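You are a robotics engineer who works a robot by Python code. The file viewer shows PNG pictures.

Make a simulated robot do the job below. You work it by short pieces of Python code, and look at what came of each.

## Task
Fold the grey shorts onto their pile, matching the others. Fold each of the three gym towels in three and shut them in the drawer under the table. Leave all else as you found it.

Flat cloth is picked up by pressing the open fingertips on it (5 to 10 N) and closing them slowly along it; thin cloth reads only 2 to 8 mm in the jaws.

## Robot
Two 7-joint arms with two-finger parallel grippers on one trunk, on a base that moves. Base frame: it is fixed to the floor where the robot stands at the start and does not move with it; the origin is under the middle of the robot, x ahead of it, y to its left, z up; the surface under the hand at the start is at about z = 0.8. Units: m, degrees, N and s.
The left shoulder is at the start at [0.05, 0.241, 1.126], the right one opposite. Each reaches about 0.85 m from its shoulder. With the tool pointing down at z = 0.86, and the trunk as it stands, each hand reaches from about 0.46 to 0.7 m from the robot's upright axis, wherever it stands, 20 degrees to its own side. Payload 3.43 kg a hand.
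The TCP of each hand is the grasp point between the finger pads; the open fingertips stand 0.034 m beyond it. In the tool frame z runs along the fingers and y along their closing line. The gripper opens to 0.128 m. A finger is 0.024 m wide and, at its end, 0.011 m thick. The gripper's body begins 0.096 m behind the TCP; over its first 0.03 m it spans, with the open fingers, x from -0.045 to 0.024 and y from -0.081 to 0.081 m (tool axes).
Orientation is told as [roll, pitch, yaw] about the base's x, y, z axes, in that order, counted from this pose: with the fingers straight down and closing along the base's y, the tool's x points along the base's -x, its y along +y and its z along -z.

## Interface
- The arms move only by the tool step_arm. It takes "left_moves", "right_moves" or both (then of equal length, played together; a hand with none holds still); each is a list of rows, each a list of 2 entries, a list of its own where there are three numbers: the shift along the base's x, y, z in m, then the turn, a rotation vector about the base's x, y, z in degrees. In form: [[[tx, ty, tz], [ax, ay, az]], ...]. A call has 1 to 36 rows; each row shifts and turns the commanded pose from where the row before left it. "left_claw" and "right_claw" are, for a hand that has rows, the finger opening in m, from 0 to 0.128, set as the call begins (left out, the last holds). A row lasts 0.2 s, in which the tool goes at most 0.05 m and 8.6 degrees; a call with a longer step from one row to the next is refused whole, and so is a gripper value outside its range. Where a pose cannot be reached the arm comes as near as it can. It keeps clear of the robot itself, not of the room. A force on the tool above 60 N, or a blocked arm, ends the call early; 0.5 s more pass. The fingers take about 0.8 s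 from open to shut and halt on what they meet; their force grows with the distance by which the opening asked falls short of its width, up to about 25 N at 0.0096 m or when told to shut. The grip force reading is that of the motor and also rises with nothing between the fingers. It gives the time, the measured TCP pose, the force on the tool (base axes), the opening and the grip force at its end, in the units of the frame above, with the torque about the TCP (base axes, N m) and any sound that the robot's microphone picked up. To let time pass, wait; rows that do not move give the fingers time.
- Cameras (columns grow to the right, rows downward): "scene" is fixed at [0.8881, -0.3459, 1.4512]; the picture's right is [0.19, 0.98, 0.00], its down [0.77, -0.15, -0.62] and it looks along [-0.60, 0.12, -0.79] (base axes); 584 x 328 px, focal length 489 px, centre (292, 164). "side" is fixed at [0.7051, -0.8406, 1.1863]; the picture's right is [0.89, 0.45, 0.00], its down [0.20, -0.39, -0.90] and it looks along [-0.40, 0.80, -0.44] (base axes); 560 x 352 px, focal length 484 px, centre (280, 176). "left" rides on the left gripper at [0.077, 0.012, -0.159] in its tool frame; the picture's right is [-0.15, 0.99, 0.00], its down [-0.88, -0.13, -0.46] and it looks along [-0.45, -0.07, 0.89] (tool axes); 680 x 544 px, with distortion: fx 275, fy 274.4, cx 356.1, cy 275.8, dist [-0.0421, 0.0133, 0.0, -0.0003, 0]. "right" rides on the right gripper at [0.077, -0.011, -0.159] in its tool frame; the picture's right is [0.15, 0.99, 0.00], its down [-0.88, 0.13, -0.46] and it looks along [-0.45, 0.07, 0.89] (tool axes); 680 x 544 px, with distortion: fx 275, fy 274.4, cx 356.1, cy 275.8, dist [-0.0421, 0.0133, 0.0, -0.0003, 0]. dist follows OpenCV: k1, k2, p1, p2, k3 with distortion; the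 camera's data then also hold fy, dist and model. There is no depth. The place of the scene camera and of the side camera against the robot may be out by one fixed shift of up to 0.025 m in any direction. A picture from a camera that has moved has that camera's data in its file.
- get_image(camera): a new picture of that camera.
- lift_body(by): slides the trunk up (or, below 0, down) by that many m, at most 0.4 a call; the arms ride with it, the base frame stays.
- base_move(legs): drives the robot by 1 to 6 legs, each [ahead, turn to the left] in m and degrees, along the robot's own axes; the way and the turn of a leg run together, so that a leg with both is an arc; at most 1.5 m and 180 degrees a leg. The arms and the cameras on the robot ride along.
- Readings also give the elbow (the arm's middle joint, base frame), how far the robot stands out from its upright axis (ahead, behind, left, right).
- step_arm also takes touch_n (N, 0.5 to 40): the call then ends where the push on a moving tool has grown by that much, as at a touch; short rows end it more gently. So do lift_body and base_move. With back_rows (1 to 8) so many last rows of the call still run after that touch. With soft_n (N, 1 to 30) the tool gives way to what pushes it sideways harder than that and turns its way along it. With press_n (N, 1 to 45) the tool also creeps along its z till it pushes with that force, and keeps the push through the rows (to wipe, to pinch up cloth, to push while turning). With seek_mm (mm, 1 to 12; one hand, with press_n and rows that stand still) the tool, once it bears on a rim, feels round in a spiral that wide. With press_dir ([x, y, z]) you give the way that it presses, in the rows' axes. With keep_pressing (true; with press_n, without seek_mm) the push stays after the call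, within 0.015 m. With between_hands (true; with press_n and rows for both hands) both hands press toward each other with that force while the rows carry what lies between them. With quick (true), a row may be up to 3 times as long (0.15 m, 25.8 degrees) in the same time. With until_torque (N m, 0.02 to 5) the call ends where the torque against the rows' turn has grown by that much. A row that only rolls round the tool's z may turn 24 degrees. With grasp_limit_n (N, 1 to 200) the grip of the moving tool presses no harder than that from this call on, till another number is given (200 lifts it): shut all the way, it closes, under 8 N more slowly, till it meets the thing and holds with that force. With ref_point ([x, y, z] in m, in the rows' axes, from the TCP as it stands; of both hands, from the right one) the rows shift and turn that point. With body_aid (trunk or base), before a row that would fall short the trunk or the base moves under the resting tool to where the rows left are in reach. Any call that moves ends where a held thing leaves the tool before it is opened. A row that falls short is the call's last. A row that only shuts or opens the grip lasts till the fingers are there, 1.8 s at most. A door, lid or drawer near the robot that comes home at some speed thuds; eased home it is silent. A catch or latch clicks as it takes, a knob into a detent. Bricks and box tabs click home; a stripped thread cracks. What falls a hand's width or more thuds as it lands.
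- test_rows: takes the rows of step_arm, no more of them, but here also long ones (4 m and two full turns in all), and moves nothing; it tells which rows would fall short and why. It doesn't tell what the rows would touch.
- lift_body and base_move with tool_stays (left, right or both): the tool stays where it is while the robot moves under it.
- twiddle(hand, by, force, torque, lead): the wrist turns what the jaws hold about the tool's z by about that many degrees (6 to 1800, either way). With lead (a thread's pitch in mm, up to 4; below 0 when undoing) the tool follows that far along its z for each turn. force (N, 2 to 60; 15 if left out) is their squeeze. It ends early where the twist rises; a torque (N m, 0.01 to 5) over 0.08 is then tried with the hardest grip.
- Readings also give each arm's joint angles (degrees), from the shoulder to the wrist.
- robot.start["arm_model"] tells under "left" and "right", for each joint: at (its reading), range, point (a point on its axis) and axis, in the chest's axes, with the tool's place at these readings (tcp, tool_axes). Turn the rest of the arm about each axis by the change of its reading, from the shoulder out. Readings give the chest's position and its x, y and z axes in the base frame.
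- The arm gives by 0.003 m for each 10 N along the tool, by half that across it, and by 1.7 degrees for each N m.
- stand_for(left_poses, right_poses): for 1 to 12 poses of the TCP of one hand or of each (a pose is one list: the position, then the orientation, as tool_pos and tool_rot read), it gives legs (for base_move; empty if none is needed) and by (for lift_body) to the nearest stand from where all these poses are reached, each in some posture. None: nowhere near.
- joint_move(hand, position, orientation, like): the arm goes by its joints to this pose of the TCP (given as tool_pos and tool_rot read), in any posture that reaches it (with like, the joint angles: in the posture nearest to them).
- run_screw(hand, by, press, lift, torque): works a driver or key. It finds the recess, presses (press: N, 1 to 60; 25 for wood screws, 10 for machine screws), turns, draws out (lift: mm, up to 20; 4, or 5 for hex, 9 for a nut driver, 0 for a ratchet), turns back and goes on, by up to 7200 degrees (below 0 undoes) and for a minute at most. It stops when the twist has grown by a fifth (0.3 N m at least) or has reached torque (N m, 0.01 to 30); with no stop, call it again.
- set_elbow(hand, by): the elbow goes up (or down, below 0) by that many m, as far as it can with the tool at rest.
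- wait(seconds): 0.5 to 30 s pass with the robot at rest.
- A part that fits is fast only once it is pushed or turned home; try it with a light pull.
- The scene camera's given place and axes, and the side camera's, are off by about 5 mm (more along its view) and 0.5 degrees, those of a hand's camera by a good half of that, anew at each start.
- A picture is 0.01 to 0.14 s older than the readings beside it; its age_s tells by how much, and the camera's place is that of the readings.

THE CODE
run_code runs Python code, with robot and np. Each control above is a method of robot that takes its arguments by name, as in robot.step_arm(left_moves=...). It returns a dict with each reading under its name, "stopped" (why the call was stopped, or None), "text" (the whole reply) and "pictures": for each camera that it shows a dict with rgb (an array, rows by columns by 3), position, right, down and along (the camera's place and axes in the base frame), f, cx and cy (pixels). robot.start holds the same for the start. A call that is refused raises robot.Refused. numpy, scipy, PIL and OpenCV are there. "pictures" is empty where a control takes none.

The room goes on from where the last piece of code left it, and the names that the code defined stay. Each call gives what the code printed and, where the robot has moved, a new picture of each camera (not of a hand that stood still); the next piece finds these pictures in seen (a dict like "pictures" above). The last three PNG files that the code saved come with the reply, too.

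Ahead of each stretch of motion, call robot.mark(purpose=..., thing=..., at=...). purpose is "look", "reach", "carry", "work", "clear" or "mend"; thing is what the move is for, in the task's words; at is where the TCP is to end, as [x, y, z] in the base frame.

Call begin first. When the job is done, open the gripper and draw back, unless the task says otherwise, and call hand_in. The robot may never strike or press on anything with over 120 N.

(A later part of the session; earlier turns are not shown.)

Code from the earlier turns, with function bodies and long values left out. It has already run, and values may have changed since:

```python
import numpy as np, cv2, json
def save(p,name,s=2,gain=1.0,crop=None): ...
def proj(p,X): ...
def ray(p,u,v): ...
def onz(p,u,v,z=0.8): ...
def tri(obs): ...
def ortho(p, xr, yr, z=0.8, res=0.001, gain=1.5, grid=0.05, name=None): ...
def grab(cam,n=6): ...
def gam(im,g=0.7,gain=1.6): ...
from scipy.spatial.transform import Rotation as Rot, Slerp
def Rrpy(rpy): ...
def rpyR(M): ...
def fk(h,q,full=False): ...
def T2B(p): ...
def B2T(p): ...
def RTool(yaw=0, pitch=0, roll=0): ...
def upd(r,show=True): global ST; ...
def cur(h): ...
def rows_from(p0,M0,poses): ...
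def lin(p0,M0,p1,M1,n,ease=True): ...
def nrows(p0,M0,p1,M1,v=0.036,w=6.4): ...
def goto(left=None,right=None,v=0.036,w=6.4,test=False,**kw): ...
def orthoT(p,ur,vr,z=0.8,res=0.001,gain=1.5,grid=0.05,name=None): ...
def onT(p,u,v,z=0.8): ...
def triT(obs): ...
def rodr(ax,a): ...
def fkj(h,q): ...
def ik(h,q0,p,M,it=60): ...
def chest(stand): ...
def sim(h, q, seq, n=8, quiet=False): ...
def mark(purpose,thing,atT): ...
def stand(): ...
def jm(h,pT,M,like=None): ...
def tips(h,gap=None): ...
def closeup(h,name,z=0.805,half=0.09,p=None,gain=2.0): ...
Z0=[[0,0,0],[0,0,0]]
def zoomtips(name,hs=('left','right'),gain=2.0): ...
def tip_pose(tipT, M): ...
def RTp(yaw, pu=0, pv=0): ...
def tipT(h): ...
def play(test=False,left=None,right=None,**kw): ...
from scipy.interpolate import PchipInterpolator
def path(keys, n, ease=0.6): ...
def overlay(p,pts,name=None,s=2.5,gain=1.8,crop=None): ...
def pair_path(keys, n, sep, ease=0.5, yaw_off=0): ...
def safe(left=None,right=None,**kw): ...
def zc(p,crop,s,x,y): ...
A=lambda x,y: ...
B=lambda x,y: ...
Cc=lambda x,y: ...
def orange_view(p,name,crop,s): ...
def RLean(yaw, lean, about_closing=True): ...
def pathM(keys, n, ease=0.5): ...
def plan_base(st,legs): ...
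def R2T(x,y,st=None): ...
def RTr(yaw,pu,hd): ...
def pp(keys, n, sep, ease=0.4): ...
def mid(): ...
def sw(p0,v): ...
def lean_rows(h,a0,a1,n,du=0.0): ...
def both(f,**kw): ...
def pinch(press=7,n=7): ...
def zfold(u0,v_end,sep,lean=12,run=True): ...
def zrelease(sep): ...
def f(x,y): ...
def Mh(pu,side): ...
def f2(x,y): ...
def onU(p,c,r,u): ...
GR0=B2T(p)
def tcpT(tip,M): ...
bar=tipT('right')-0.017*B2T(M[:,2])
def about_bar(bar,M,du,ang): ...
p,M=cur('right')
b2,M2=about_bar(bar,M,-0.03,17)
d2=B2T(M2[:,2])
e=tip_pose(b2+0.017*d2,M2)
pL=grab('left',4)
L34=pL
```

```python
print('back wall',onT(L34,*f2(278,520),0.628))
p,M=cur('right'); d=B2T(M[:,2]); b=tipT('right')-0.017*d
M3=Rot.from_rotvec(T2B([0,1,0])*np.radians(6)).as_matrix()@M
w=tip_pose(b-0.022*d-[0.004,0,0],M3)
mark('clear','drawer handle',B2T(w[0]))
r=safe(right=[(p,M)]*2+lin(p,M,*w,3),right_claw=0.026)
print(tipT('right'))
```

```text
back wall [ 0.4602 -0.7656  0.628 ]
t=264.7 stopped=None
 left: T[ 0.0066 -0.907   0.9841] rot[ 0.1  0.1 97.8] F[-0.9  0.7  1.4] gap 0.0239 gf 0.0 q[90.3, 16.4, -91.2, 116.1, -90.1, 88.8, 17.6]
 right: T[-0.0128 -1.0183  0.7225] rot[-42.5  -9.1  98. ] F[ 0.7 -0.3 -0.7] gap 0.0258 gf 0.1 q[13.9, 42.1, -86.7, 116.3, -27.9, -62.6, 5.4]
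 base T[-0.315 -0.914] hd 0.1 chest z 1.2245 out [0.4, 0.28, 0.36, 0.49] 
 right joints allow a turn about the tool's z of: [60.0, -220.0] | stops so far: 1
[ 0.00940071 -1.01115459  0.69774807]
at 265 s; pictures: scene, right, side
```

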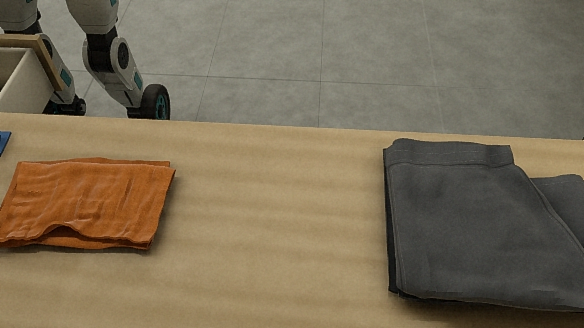

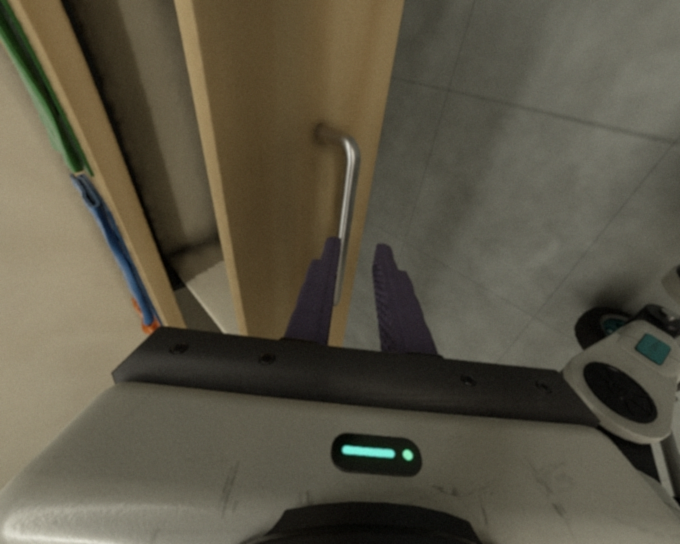

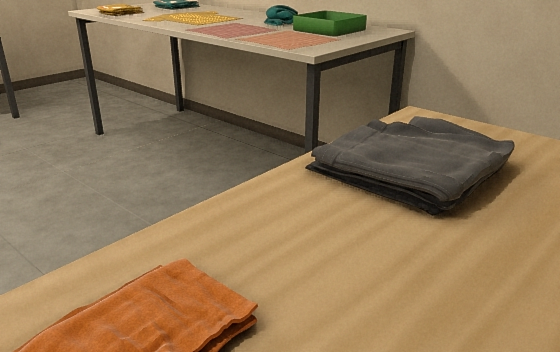

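```python
def spline(h,keys,n,ease=0.4):
    # keys: list of (s, tipT, M); starts at the present pose (s=0)
    p,M=cur(h); ks=[0]+[k[0] for k in keys]; P=np.array([tipT(h)]+[np.array(k[1],float) for k in keys])
    RV=np.array([np.zeros(3)]+[Rot.from_matrix(k[2]@M.T).as_rotvec() for k in keys])
    fP=PchipInterpolator(ks,P); fR=PchipInterpolator(ks,RV); out=[]
    for i in range(1,n+1):
        s=i/n; s=((1-ease)*s+ease*(0.5-0.5*np.cos(np.pi*s)))*ks[-1]
        out.append(tip_pose(fP(s),Rot.from_rotvec(fR(s)).as_matrix()@M))
    return out
def steps(h,ps):
    rw=rows_from(*cur(h),ps); return round(max(np.linalg.norm(r[0]) for r in rw),3),round(max(np.linalg.norm(r[1]) for r in rw),1)
Mv=RTp(92,6,0)
Rp_=spline('right',[(0.3,[0.015,-1.07,0.80],RTp(94,25,4)),(1,[0.235,-1.17,0.92],Mv)],13)
Lp_=spline('left',[(1,[0.225,-0.96,0.92],Mv)],13)
print(steps('right',Rp_),steps('left',Lp_))
mark('reach','green towel',[0.43,-1.089,0.846])
r=safe(left=Lp_,right=Rp_,left_claw=0.05,right_claw=0.05)
if r is not None:
    pL=grab('left',4);pR=grab('right',4); L35,R35=pL,pR
    r=upd(robot.base_move(legs=[[0.18,-2]]))
    pL=grab('left');pR=grab('right'); L36,R36=pL,pR
    print(stand(),tipT('left'),tipT('right'))
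    save(L35,'a.png',1.5,1.3);save(pL,'b.png',1.5,1.3);save(pR,'c.png',1.5,1.3)
```

```text
(np.float64(0.039), np.float64(4.8)) (np.float64(0.021), np.float64(0.8))
t=267.8 stopped=None
 left: T[ 0.2215 -0.96    0.9542] rot[-6.1  0.1 91.8] F[-1.8  1.6 -0.3] gap 0.05 gf 0.1 q[87.7, -1.1, -93.7, 62.0, -95.9, 83.0, -24.3]
 right: T[ 0.2315 -1.1699  0.9546] rot[-5.9  0.2 92.3] F[-0.1  0.2  0.5] gap 0.0498 gf 0.1 q[64.7, 38.7, -57.7, 85.5, 65.1, -98.7, -54.5]
 base T[-0.315 -0.914] hd 0.1 chest z 1.2253 out [0.6, 0.28, 0.29, 0.5] 
 left joints allow a turn about the tool's z of: [140.0, -200.0] | right joints allow a turn about the tool's z of: [240.0, -120.0] | stops so far: 1
t=269.1 stopped=None
 left: T[ 0.4038 -0.9837  0.9524] rot[-6.   0.1 89.7] F[0.6 1.  0.2] gap 0.05 gf 0.1 q[87.6, -1.1, -93.7, 61.9, -95.9, 83.0, -24.4]
 right: T[ 0.4058 -1.1944  0.9527] rot[-5.8  0.3 90.1] F[0.6 0.4 0. ] gap 0.0498 gf 0.0 q[64.7, 38.7, -57.7, 85.6, 64.9, -98.7, -54.3]
 base T[-0.129 -0.919] hd -2.5 chest z 1.2253 out [0.61, 0.28, 0.29, 0.5] 
 stops so far: 1
(np.float64(-0.12945659351684405), np.float64(-0.9193178723352521), -2.540000000000001, 1.2253) [ 0.40739089 -0.98375395  0.91858631] [ 0.40923241 -1.19460288  0.91887452]
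at 269 s; pictures: scene, right, left, side, a.png, b.png, c.png
```

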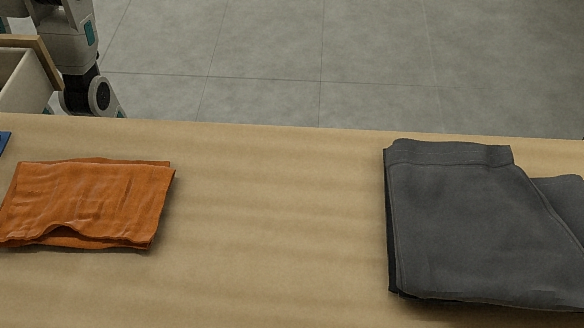

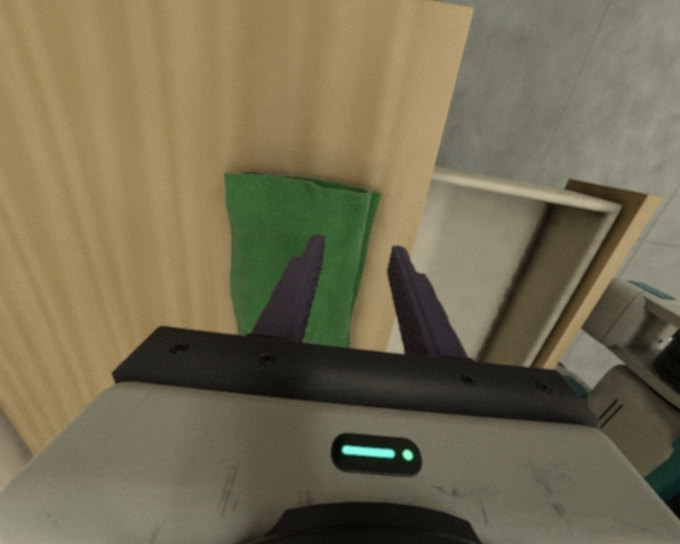

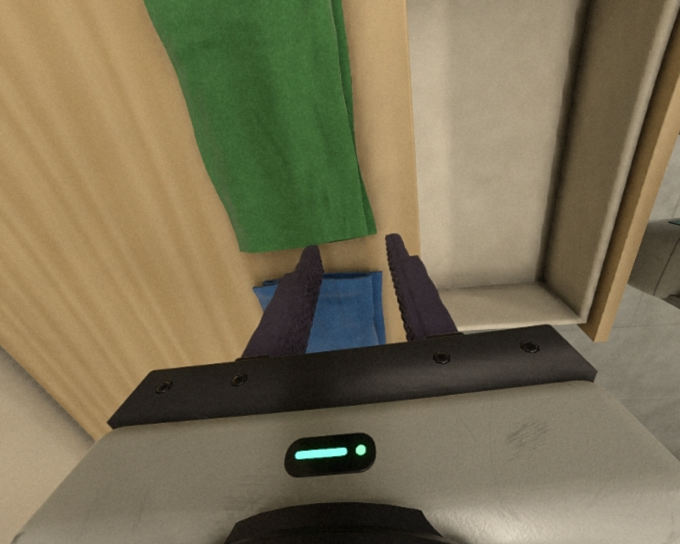

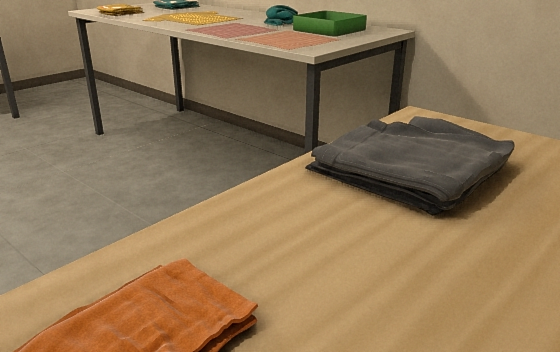

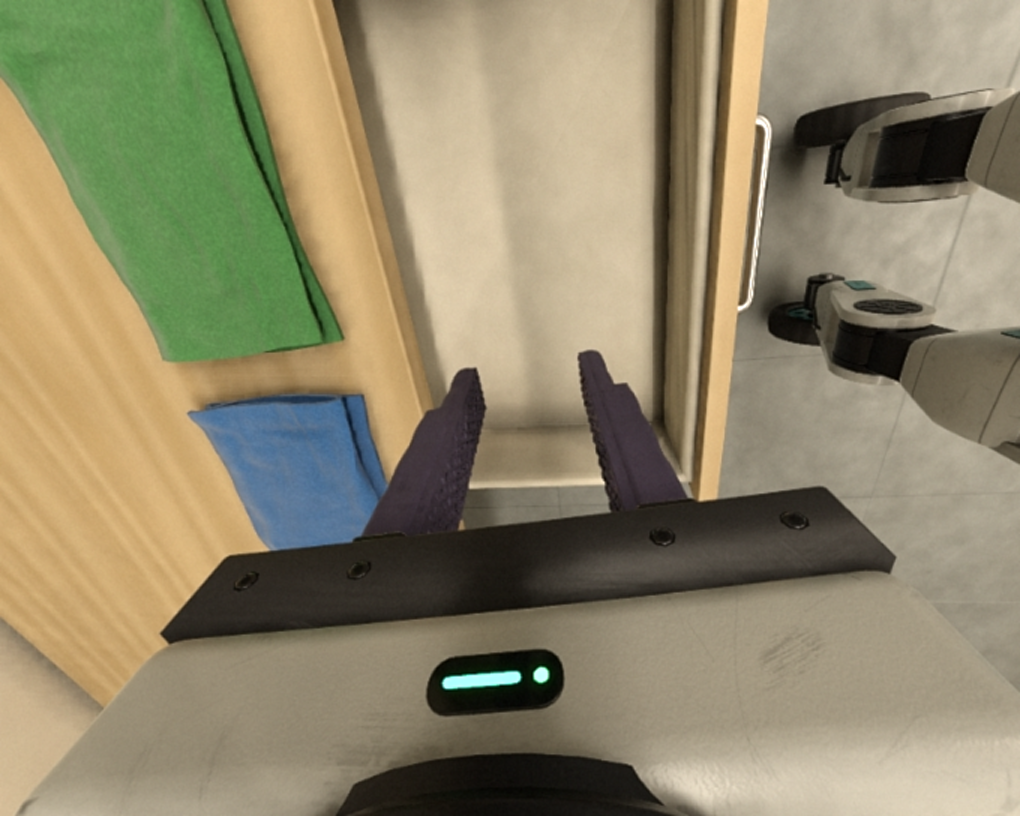

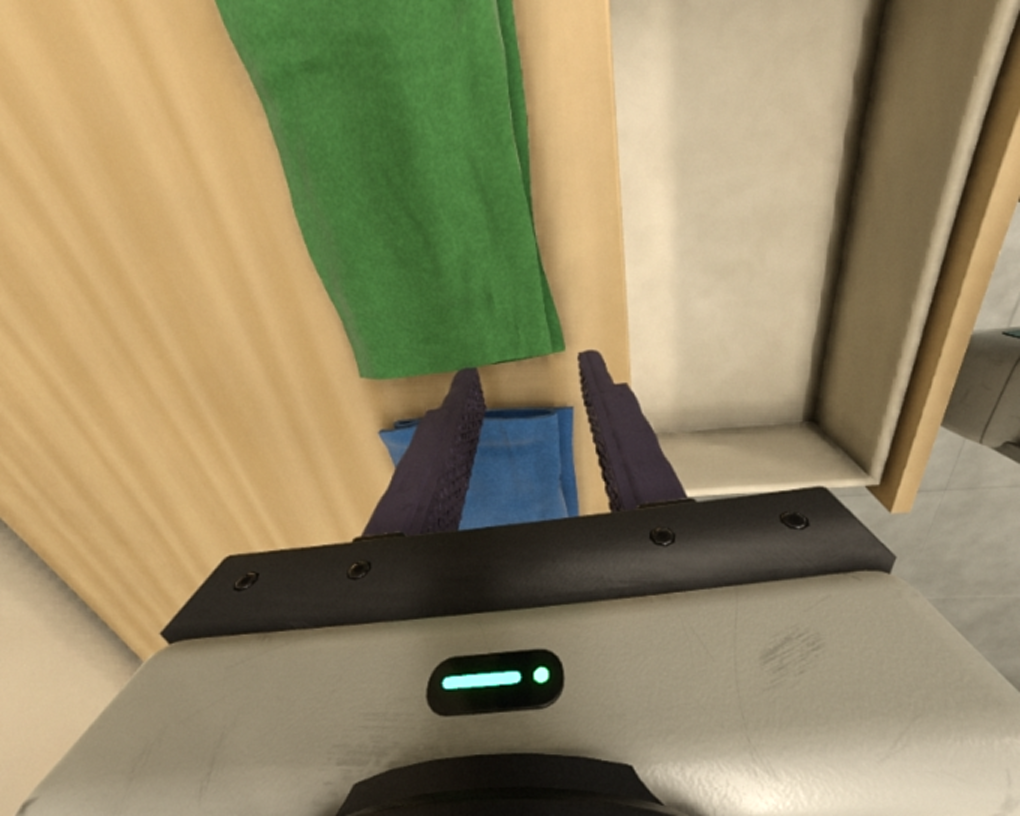

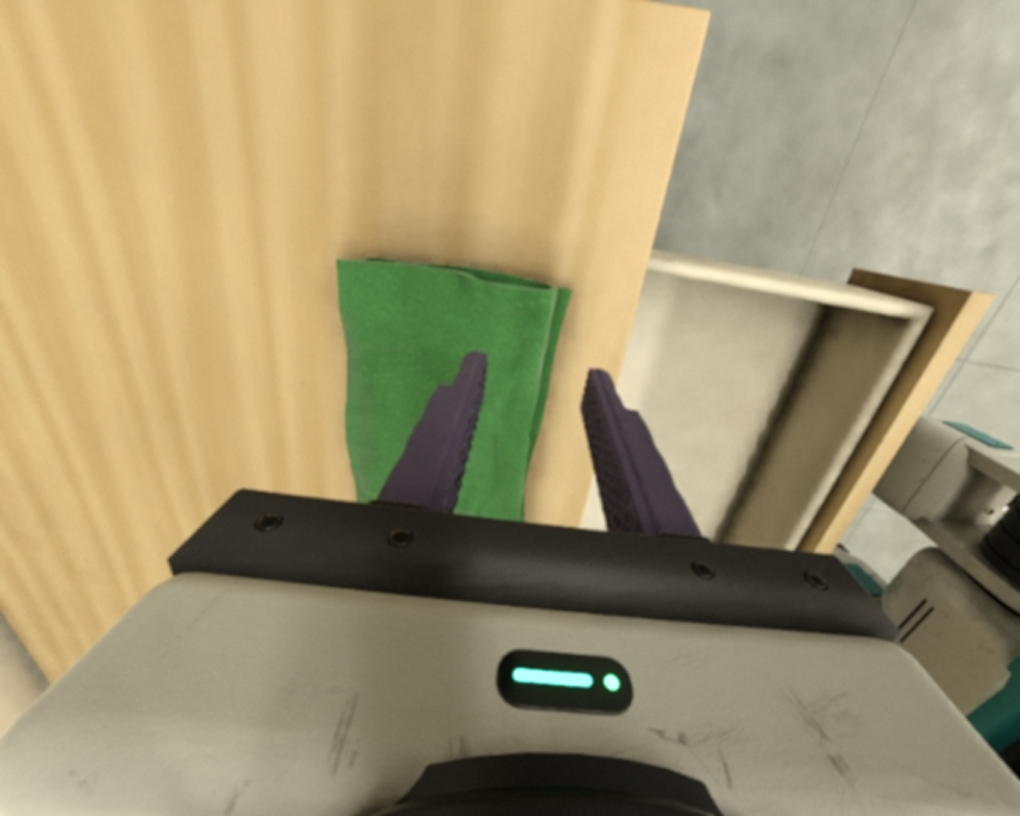

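```python
orthoT(L36,(0.33,0.62),(-1.14,-0.90),0.808,0.0004,1.7,0.02,'a.png')
orthoT(R36,(0.33,0.62),(-1.27,-1.05),0.808,0.0004,1.7,0.02,'b.png')
print('L: bottom corner',onT(L36,*f(564,350),0.803),'nose',onT(L36,*f(551,352),0.81),'edge at grip',onT(L36,*f(556,315),0.803),onT(L36,*f(546,315),0.81),'table',onT(L36,*f(627,300),0.8))
print('R: bottom corner',onT(R36,*f(571,289),0.803),'nose',onT(R36,*f(557,289),0.812),'edge at grip',onT(R36,*f(560,335),0.803),onT(R36,*f(550,335),0.812),'table',onT(R36,*f(640,310),0.8))
print('drawer right inner top',onT(R36,*f(910,318),0.745),'floor corner',onT(R36,*f(827,308),0.628),'left floor corner',onT(L36,*f(812,423),0.628),onT(L36,*f(868,472),0.745))
```

```text
L: bottom corner [ 0.401  -0.9573  0.803 ] nose [ 0.4105 -0.9592  0.81  ] edge at grip [ 0.4037 -0.9852  0.803 ] [ 0.4103 -0.9878  0.81  ] table [ 0.3511 -0.9891  0.8   ]
R: bottom corner [ 0.3982 -1.2214  0.803 ] nose [ 0.408  -1.2212  0.812 ] edge at grip [ 0.4001 -1.1863  0.803 ] [ 0.4074 -1.1874  0.812 ] table [ 0.3452 -1.2146  0.8   ]
drawer right inner top [ 0.1131 -1.2385  0.745 ] floor corner [ 0.1131 -1.2227  0.628 ] left floor corner [ 0.1151 -0.7676  0.628 ] [ 0.1165 -0.776   0.745 ]
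at 269 s; pictures: a.png, b.png
```

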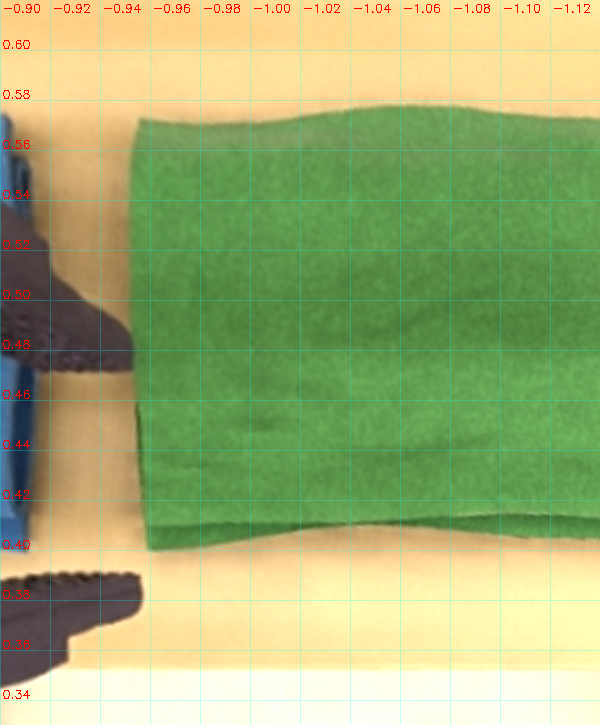

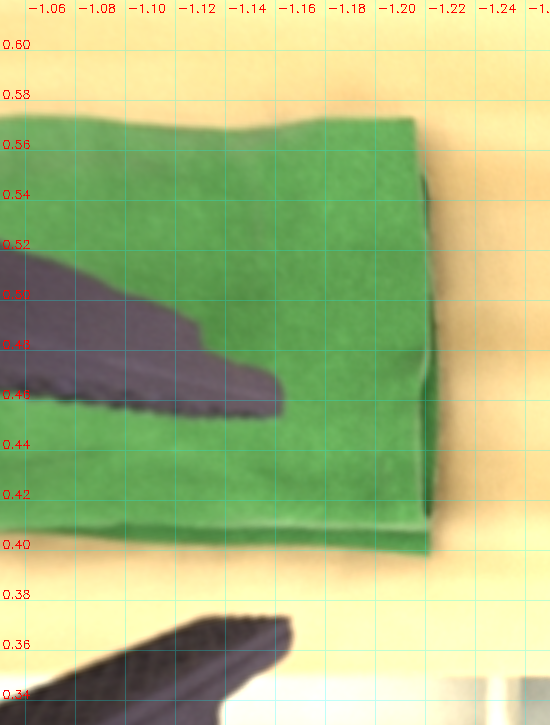

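```python
r=upd(robot.base_move(legs=[[0.0,-7]],tool_stays='both'))
print(stand(),tipT('left'),tipT('right'))
ML=RTp(90,0.5,-4); MR=RTp(90,0.5,0)
gl=tip_pose([0.449,-0.990,0.809],ML); gr=tip_pose([0.449,-1.188,0.809],MR)
play(test=True,left=lin(*cur('left'),*gl,6),right=lin(*cur('right'),*gr,6))
```

```text
t=271.2 stopped=None
 left: T[ 0.4017 -0.9837  0.9541] rot[-6.1  0.1 89.5] F[-0.1  1.4 -1.6] gap 0.05 gf 0.1 q[88.1, 10.3, -94.0, 72.8, -96.4, 83.3, -17.9]
 right: T[ 0.4037 -1.1953  0.9543] rot[-6.   0.3 90. ] F[-0.5 -1.8  0.2] gap 0.0498 gf 0.0 q[68.4, 27.2, -60.5, 76.1, 62.8, -98.0, -58.8]
 base T[-0.137 -0.919] hd -9.3 chest z 1.2253 out [0.63, 0.28, 0.34, 0.44] 
 stops so far: 1
(np.float64(-0.13685732260389244), np.float64(-0.919096041363303), -9.340000000000002, 1.2253) [ 0.4052915  -0.98381842  0.92029256] [ 0.40729918 -1.1954595   0.92048672]
every row is in reach
at 271 s; pictures: scene, side
```

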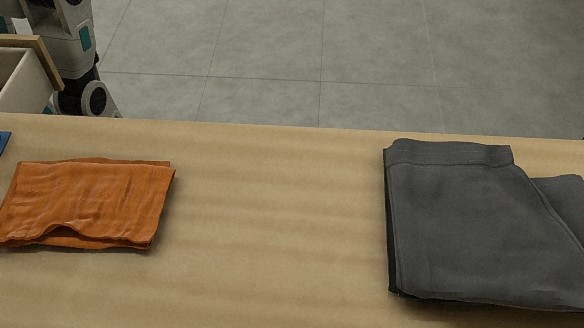

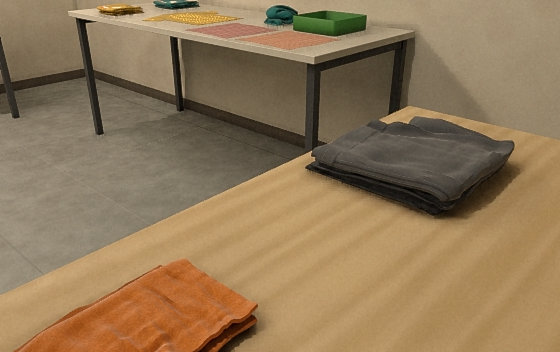

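```python
ML=RTp(90,0.5,-3); MR=RTp(90,0.5,0)
gl=tip_pose([0.449,-0.997,0.822],ML); gr=tip_pose([0.448,-1.182,0.822],MR)
mark('reach','green towel',[0.449,-1.089,0.845])
r=safe(left=lin(*cur('left'),*gl,6),right=lin(*cur('right'),*gr,6))
zoomtips('a.png',gain=1.8)
```

```text
t=272.8 stopped=None
 left: T[ 0.4484 -0.995   0.8555] rot[-0.5  3.1 90. ] F[-1.6 -0.3  0. ] gap 0.05 gf 0.0 q[77.2, -1.3, -93.7, 39.7, -94.1, 75.3, -39.0]
 right: T[ 0.448  -1.1815  0.856 ] rot[-0.3  0.  90.1] F[ 0.  -0.8  0.4] gap 0.0498 gf 0.1 q[68.0, 10.4, -63.9, 40.7, 59.6, -86.6, -73.4]
 base T[-0.137 -0.919] hd -9.3 chest z 1.2253 out [0.68, 0.28, 0.29, 0.35] 
 left joints allow a turn about the tool's z of: [130.0, -210.0] | right joints allow a turn about the tool's z of: [250.0, -100.0] | stops so far: 1
at 273 s; pictures: scene, right, left, side, a.png
```

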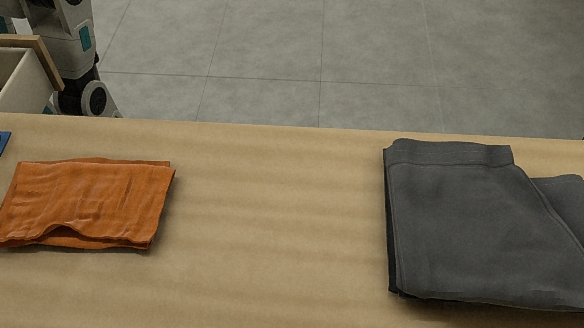

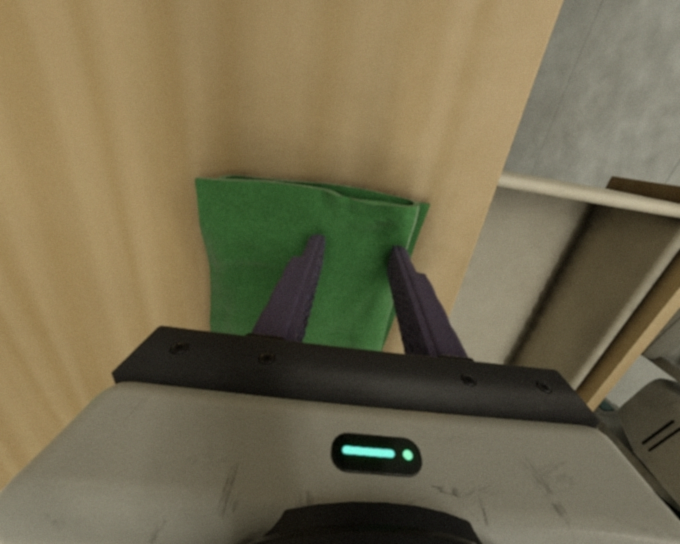

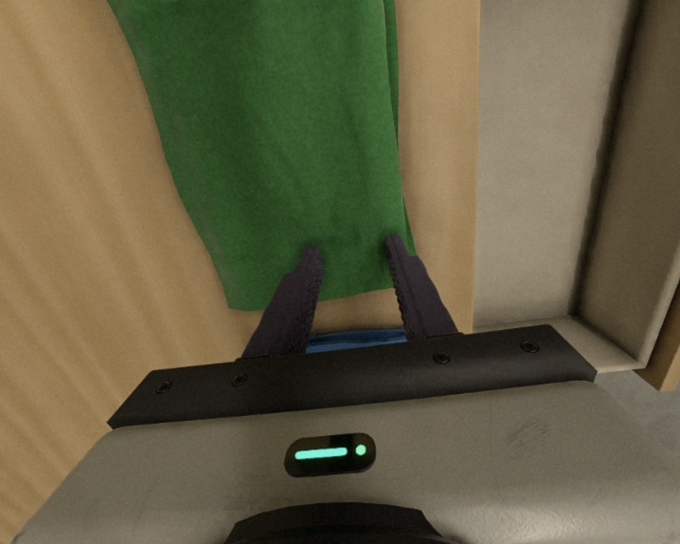

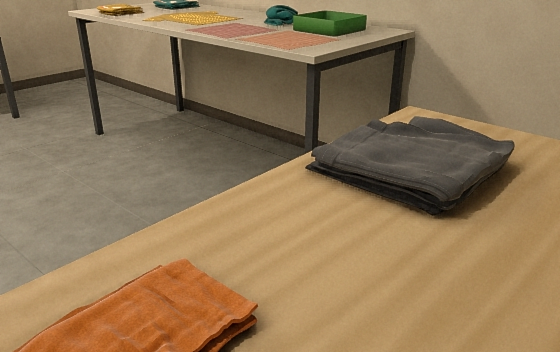

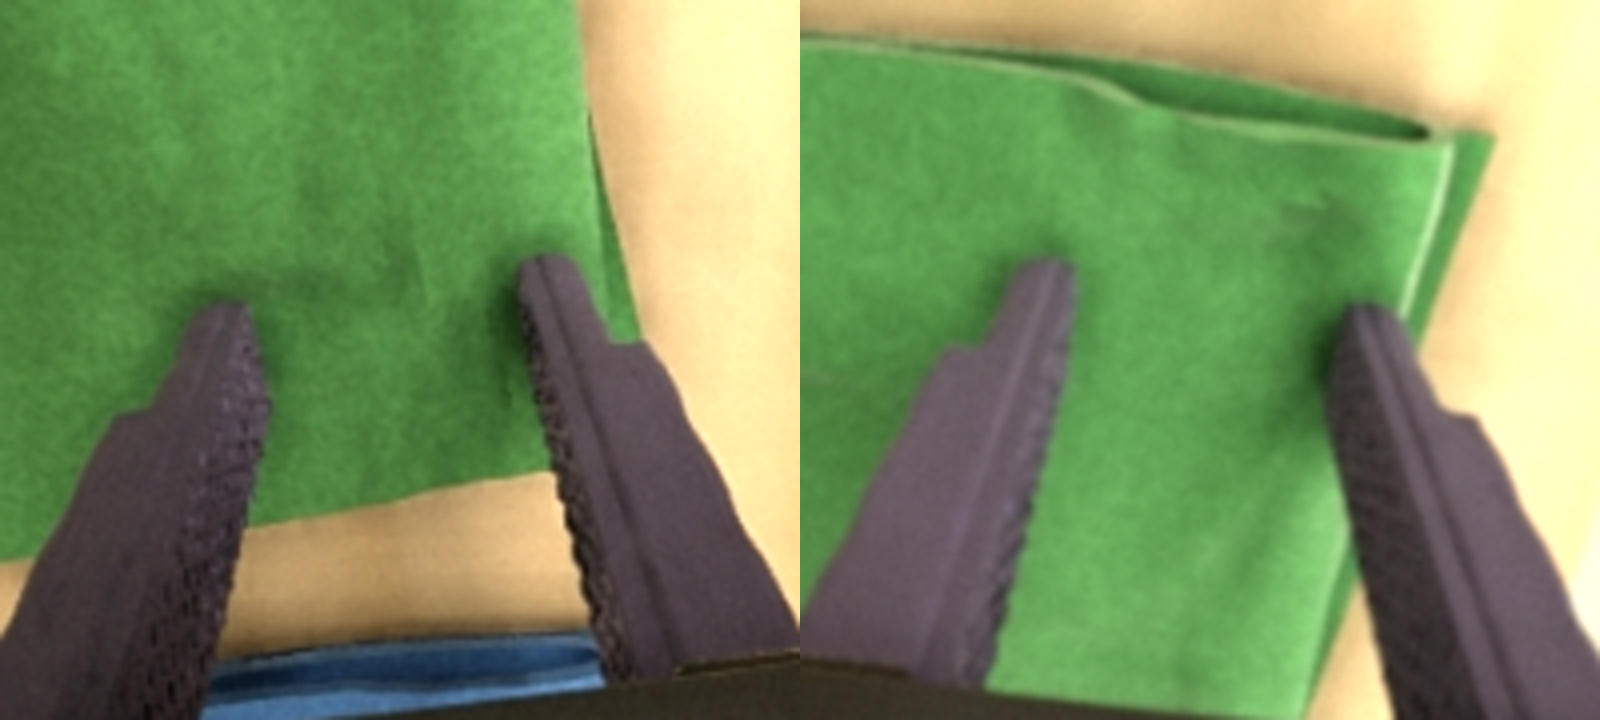

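```python
mark('work','green towel',[0.453,-1.089,0.845])
d1=[[float(x) for x in T2B([0.002,0,-0.002])],[0,0,0]]
upd(robot.step_arm(left_moves=[d1]*2+[Z0]*6,right_moves=[d1]*2+[Z0]*6,left_claw=0.056,right_claw=0.056,press_n=8,press_dir=[0,0,-1]))
zoomtips('a.png',gain=1.8)
upd(robot.step_arm(left_moves=[Z0]*3,right_moves=[Z0]*3,press_n=8,press_dir=[0,0,-1],left_claw=0,right_claw=0,grasp_limit_n=7.9))
zoomtips('b.png',gain=1.8)
```

```text
t=274.5 stopped=None
 left: T[ 0.4522 -0.9949  0.8439] rot[-0.6  3.1 90. ] F[-3.   1.1  8. ] gap 0.0559 gf 0.0 q[75.9, -3.5, -93.8, 34.6, -94.0, 74.2, -41.8]
 right: T[ 0.4511 -1.1815  0.8475] rot[-0.3  0.1 90.1] F[1.  0.4 6.9] gap 0.0555 gf 0.1 q[68.1, 8.5, -64.0, 36.3, 59.3, -84.9, -75.3]
 base T[-0.137 -0.919] hd -9.3 chest z 1.2254 out [0.69, 0.28, 0.3, 0.34] 
 left joints allow a turn about the tool's z of: [130.0, -210.0] | right joints allow a turn about the tool's z of: [250.0, -100.0] | stops so far: 1
t=278.8 stopped=None
 left: T[ 0.4533 -0.9958  0.844 ] rot[-0.9  3.1 89.9] F[-0.8  0.7  8.5] gap 0.0217 gf 6.4 q[75.9, -3.7, -93.9, 34.4, -94.2, 73.9, -41.9]
 right: T[ 0.4518 -1.1816  0.8437] rot[-0.4 -0.2 90.2] F[-0.6  0.   7.5] gap 0.0179 gf 6.9 q[67.9, 8.1, -63.7, 35.3, 59.3, -84.2, -76.1]
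 base T[-0.137 -0.919] hd -9.3 chest z 1.2254 out [0.69, 0.28, 0.3, 0.34] 
 left joints allow a turn about the tool's z of: [130.0, -210.0] | right joints allow a turn about the tool's z of: [250.0, -90.0] | stops so far: 1
at 279 s; pictures: scene, right, left, side, a.png, b.png
```

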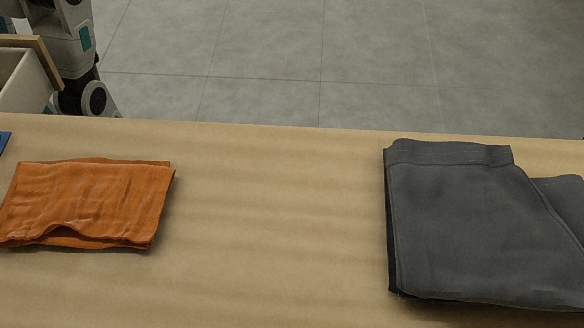

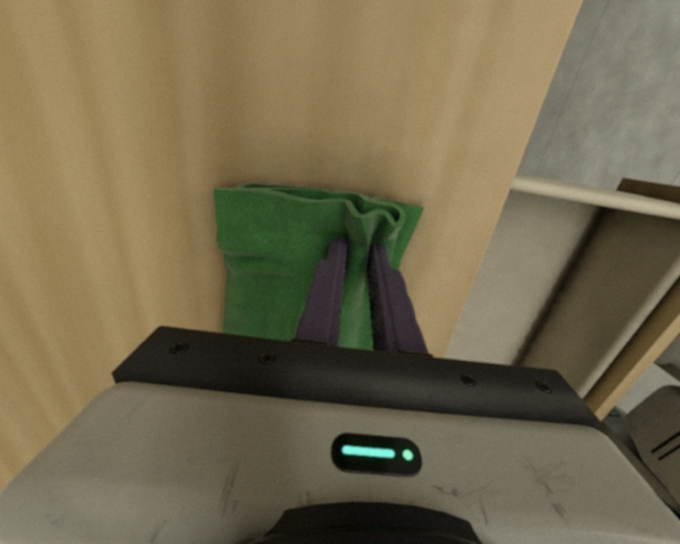

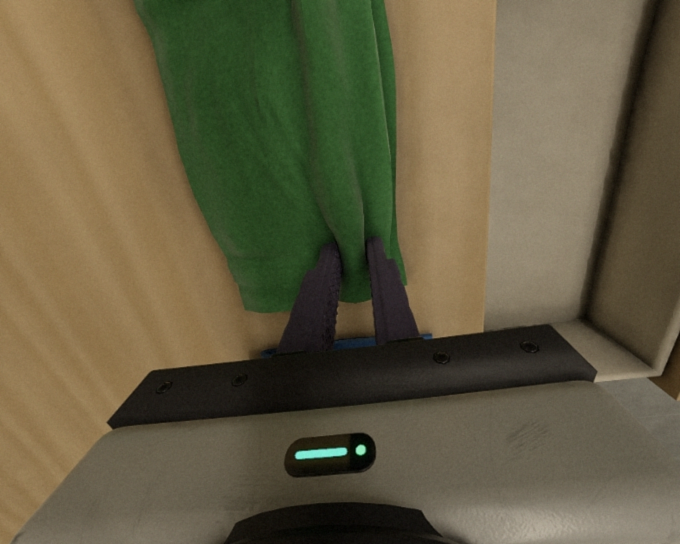

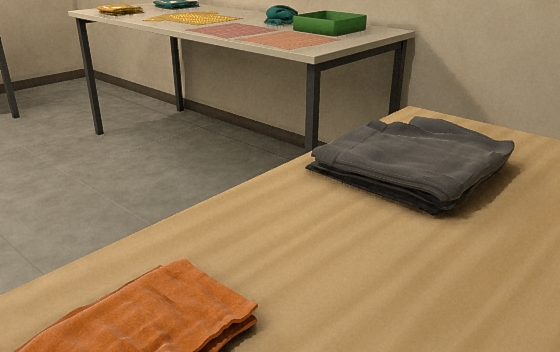

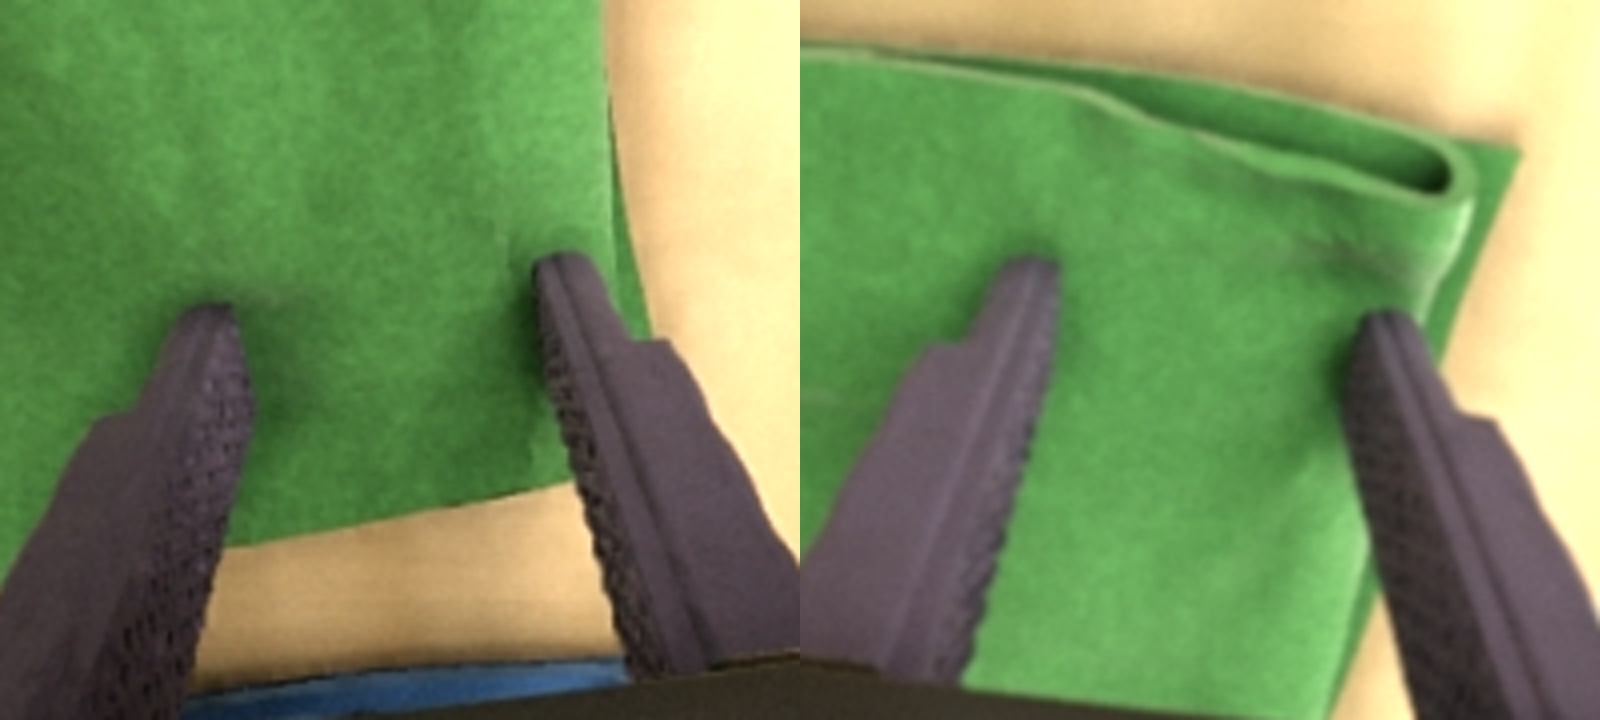

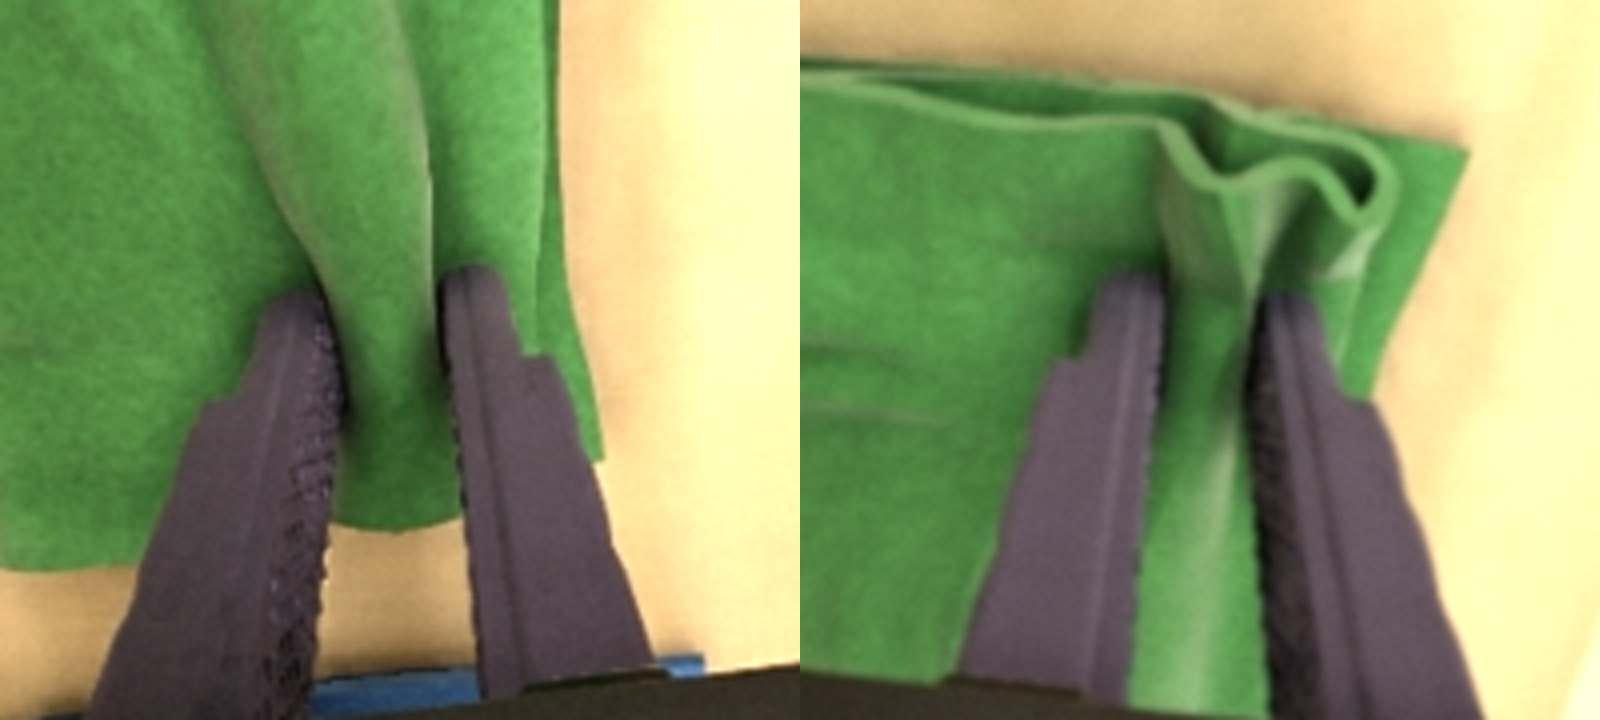

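```python
upd(robot.step_arm(left_moves=[Z0]*3,right_moves=[Z0]*3,left_claw=0,right_claw=0,grasp_limit_n=16))
mark('carry','green towel',[0.235,-1.005,0.68])
tl,tr=tipT('left'),tipT('right')
Lp_=spline('left',[(1,tl+[0.0,0,0.045],RTp(90,5,-1))],4); Rp_=spline('right',[(1,tr+[0.0,0,0.045],RTp(90,5,0))],4)
r=safe(left=Lp_,right=Rp_)
zoomtips('a.png',gain=1.8)
```

```text
t=279.8 stopped=None
 left: T[ 0.4538 -0.9959  0.8443] rot[-0.8  3.2 89.9] F[-0.6  1.2  8.2] gap 0.0167 gf 13.3 q[75.9, -4.0, -93.7, 33.8, -94.0, 74.0, -42.3]
 right: T[ 0.4516 -1.1812  0.8436] rot[-0.6  0.2 90.2] F[-1.3  0.1  7.9] gap 0.0152 gf 12.9 q[67.8, 8.3, -63.9, 36.0, 58.9, -84.2, -75.5]
 base T[-0.137 -0.919] hd -9.3 chest z 1.2254 out [0.69, 0.28, 0.3, 0.34] 
 left joints allow a turn about the tool's z of: [130.0, -210.0] | right joints allow a turn about the tool's z of: [250.0, -90.0] | stops so far: 1
t=281.0 stopped=None
 left: T[ 0.4498 -0.9963  0.8838] rot[-4.5  0.9 90.1] F[-1.4 -0.2 -0.1] gap 0.015 gf 14.3 q[80.7, 0.7, -95.4, 47.8, -96.6, 76.5, -32.0]
 right: T[ 0.4486 -1.182   0.8842] rot[-4.9 -0.1 89.9] F[ 1.   0.6 -0.2] gap 0.0143 gf 13.1 q[67.0, 16.0, -62.3, 53.7, 58.2, -88.1, -67.7]
 base T[-0.137 -0.919] hd -9.3 chest z 1.2253 out [0.68, 0.28, 0.29, 0.38] 
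 left joints allow a turn about the tool's z of: [140.0, -200.0] | right joints allow a turn about the tool's z of: [270.0, -100.0] | stops so far: 1
at 281 s; pictures: scene, right, left, side, a.png
```

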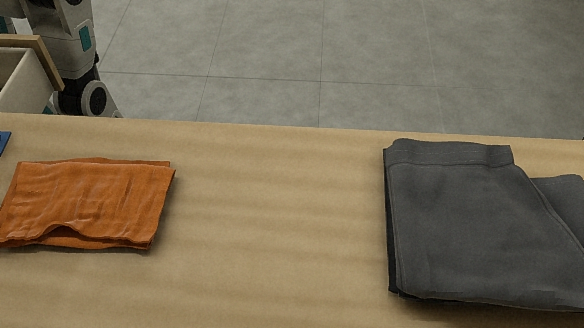

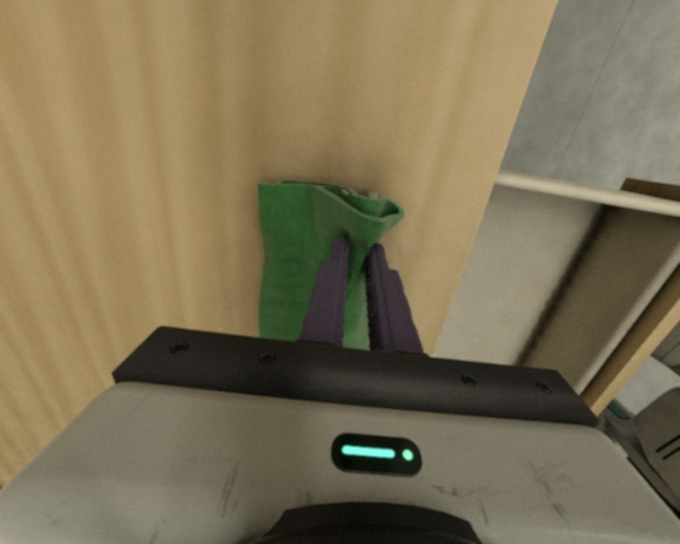

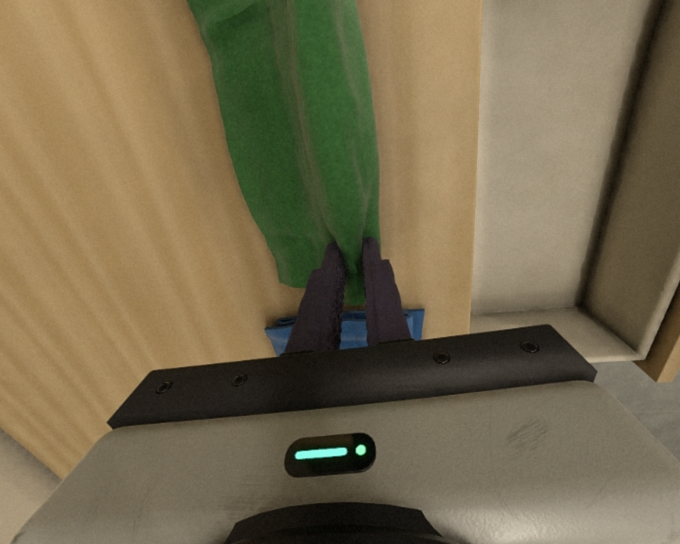

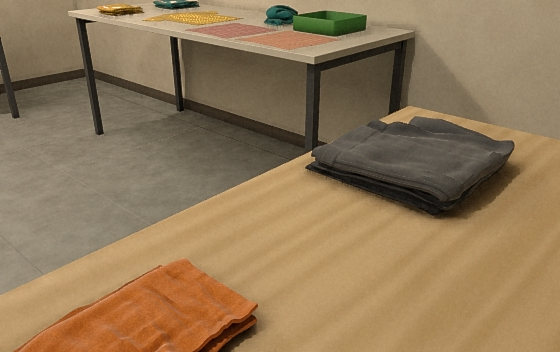

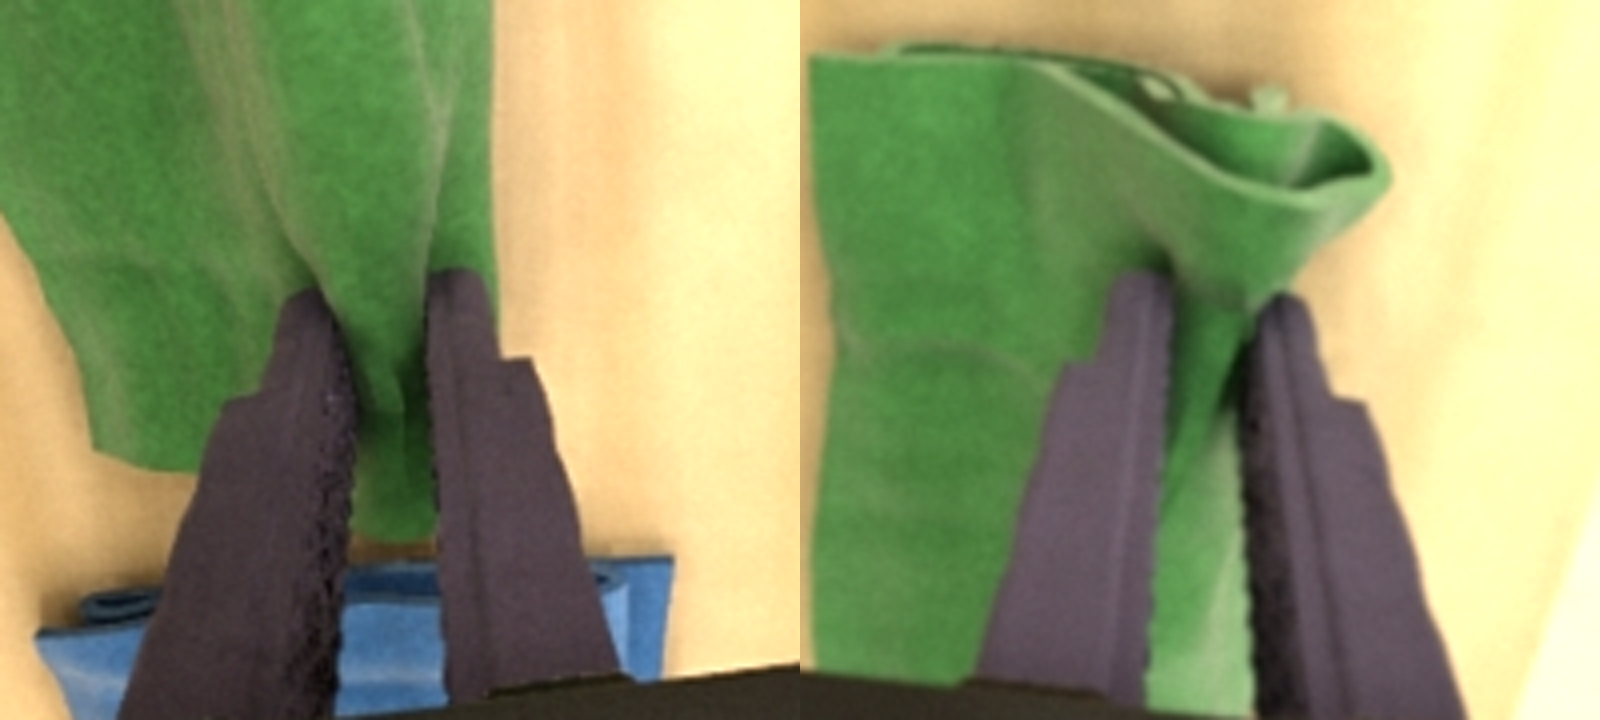

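```python
tl,tr=tipT('left'),tipT('right'); SEP=tl[1]-tr[1]; m=(tl+tr)/2; print(SEP,m)
Lp_,Rp_=pp([(0,m[0],m[1],m[2],5),(0.3,0.42,-1.075,0.915,5),(0.75,0.29,-1.01,0.915,2),(1,0.275,-1.0,0.86,0)],13,SEP)
print(steps('left',Lp_))
r=safe(left=Lp_,right=Rp_)
pL=grab('left',4);pR=grab('right',4); L37,R37=pL,pR
save(pL,'a.png',3,1.7,crop=(200,0,520,340));save(pR,'b.png',5,1.7,crop=(240,130,460,340))
```

```text
0.18513263330829066 [ 0.45199181 -1.08938455  0.85011665]
(np.float64(0.038), np.float64(1.0))
t=284.4 stopped=None
 left: T[ 0.2751 -0.9071  0.893 ] rot[-0.4 -0.1 90. ] F[-1.7 -1.5 -0.6] gap 0.015 gf 14.2 q[82.0, 27.4, -98.5, 106.5, -100.8, 80.5, -0.1]
 right: T[ 0.2751 -1.0921  0.8941] rot[ 0.  -0.1 89.9] F[-0.   0.1  0.7] gap 0.0143 gf 13.4 q[63.4, 29.0, -74.3, 101.7, 67.7, -96.4, -31.0]
 base T[-0.137 -0.919] hd -9.3 chest z 1.2247 out [0.5, 0.28, 0.42, 0.44] 
 left joints allow a turn about the tool's z of: [170.0, -190.0] | right joints allow a turn about the tool's z of: [210.0, -140.0] | stops so far: 1
at 285 s; pictures: scene, right, left, side, a.png, b.png
```

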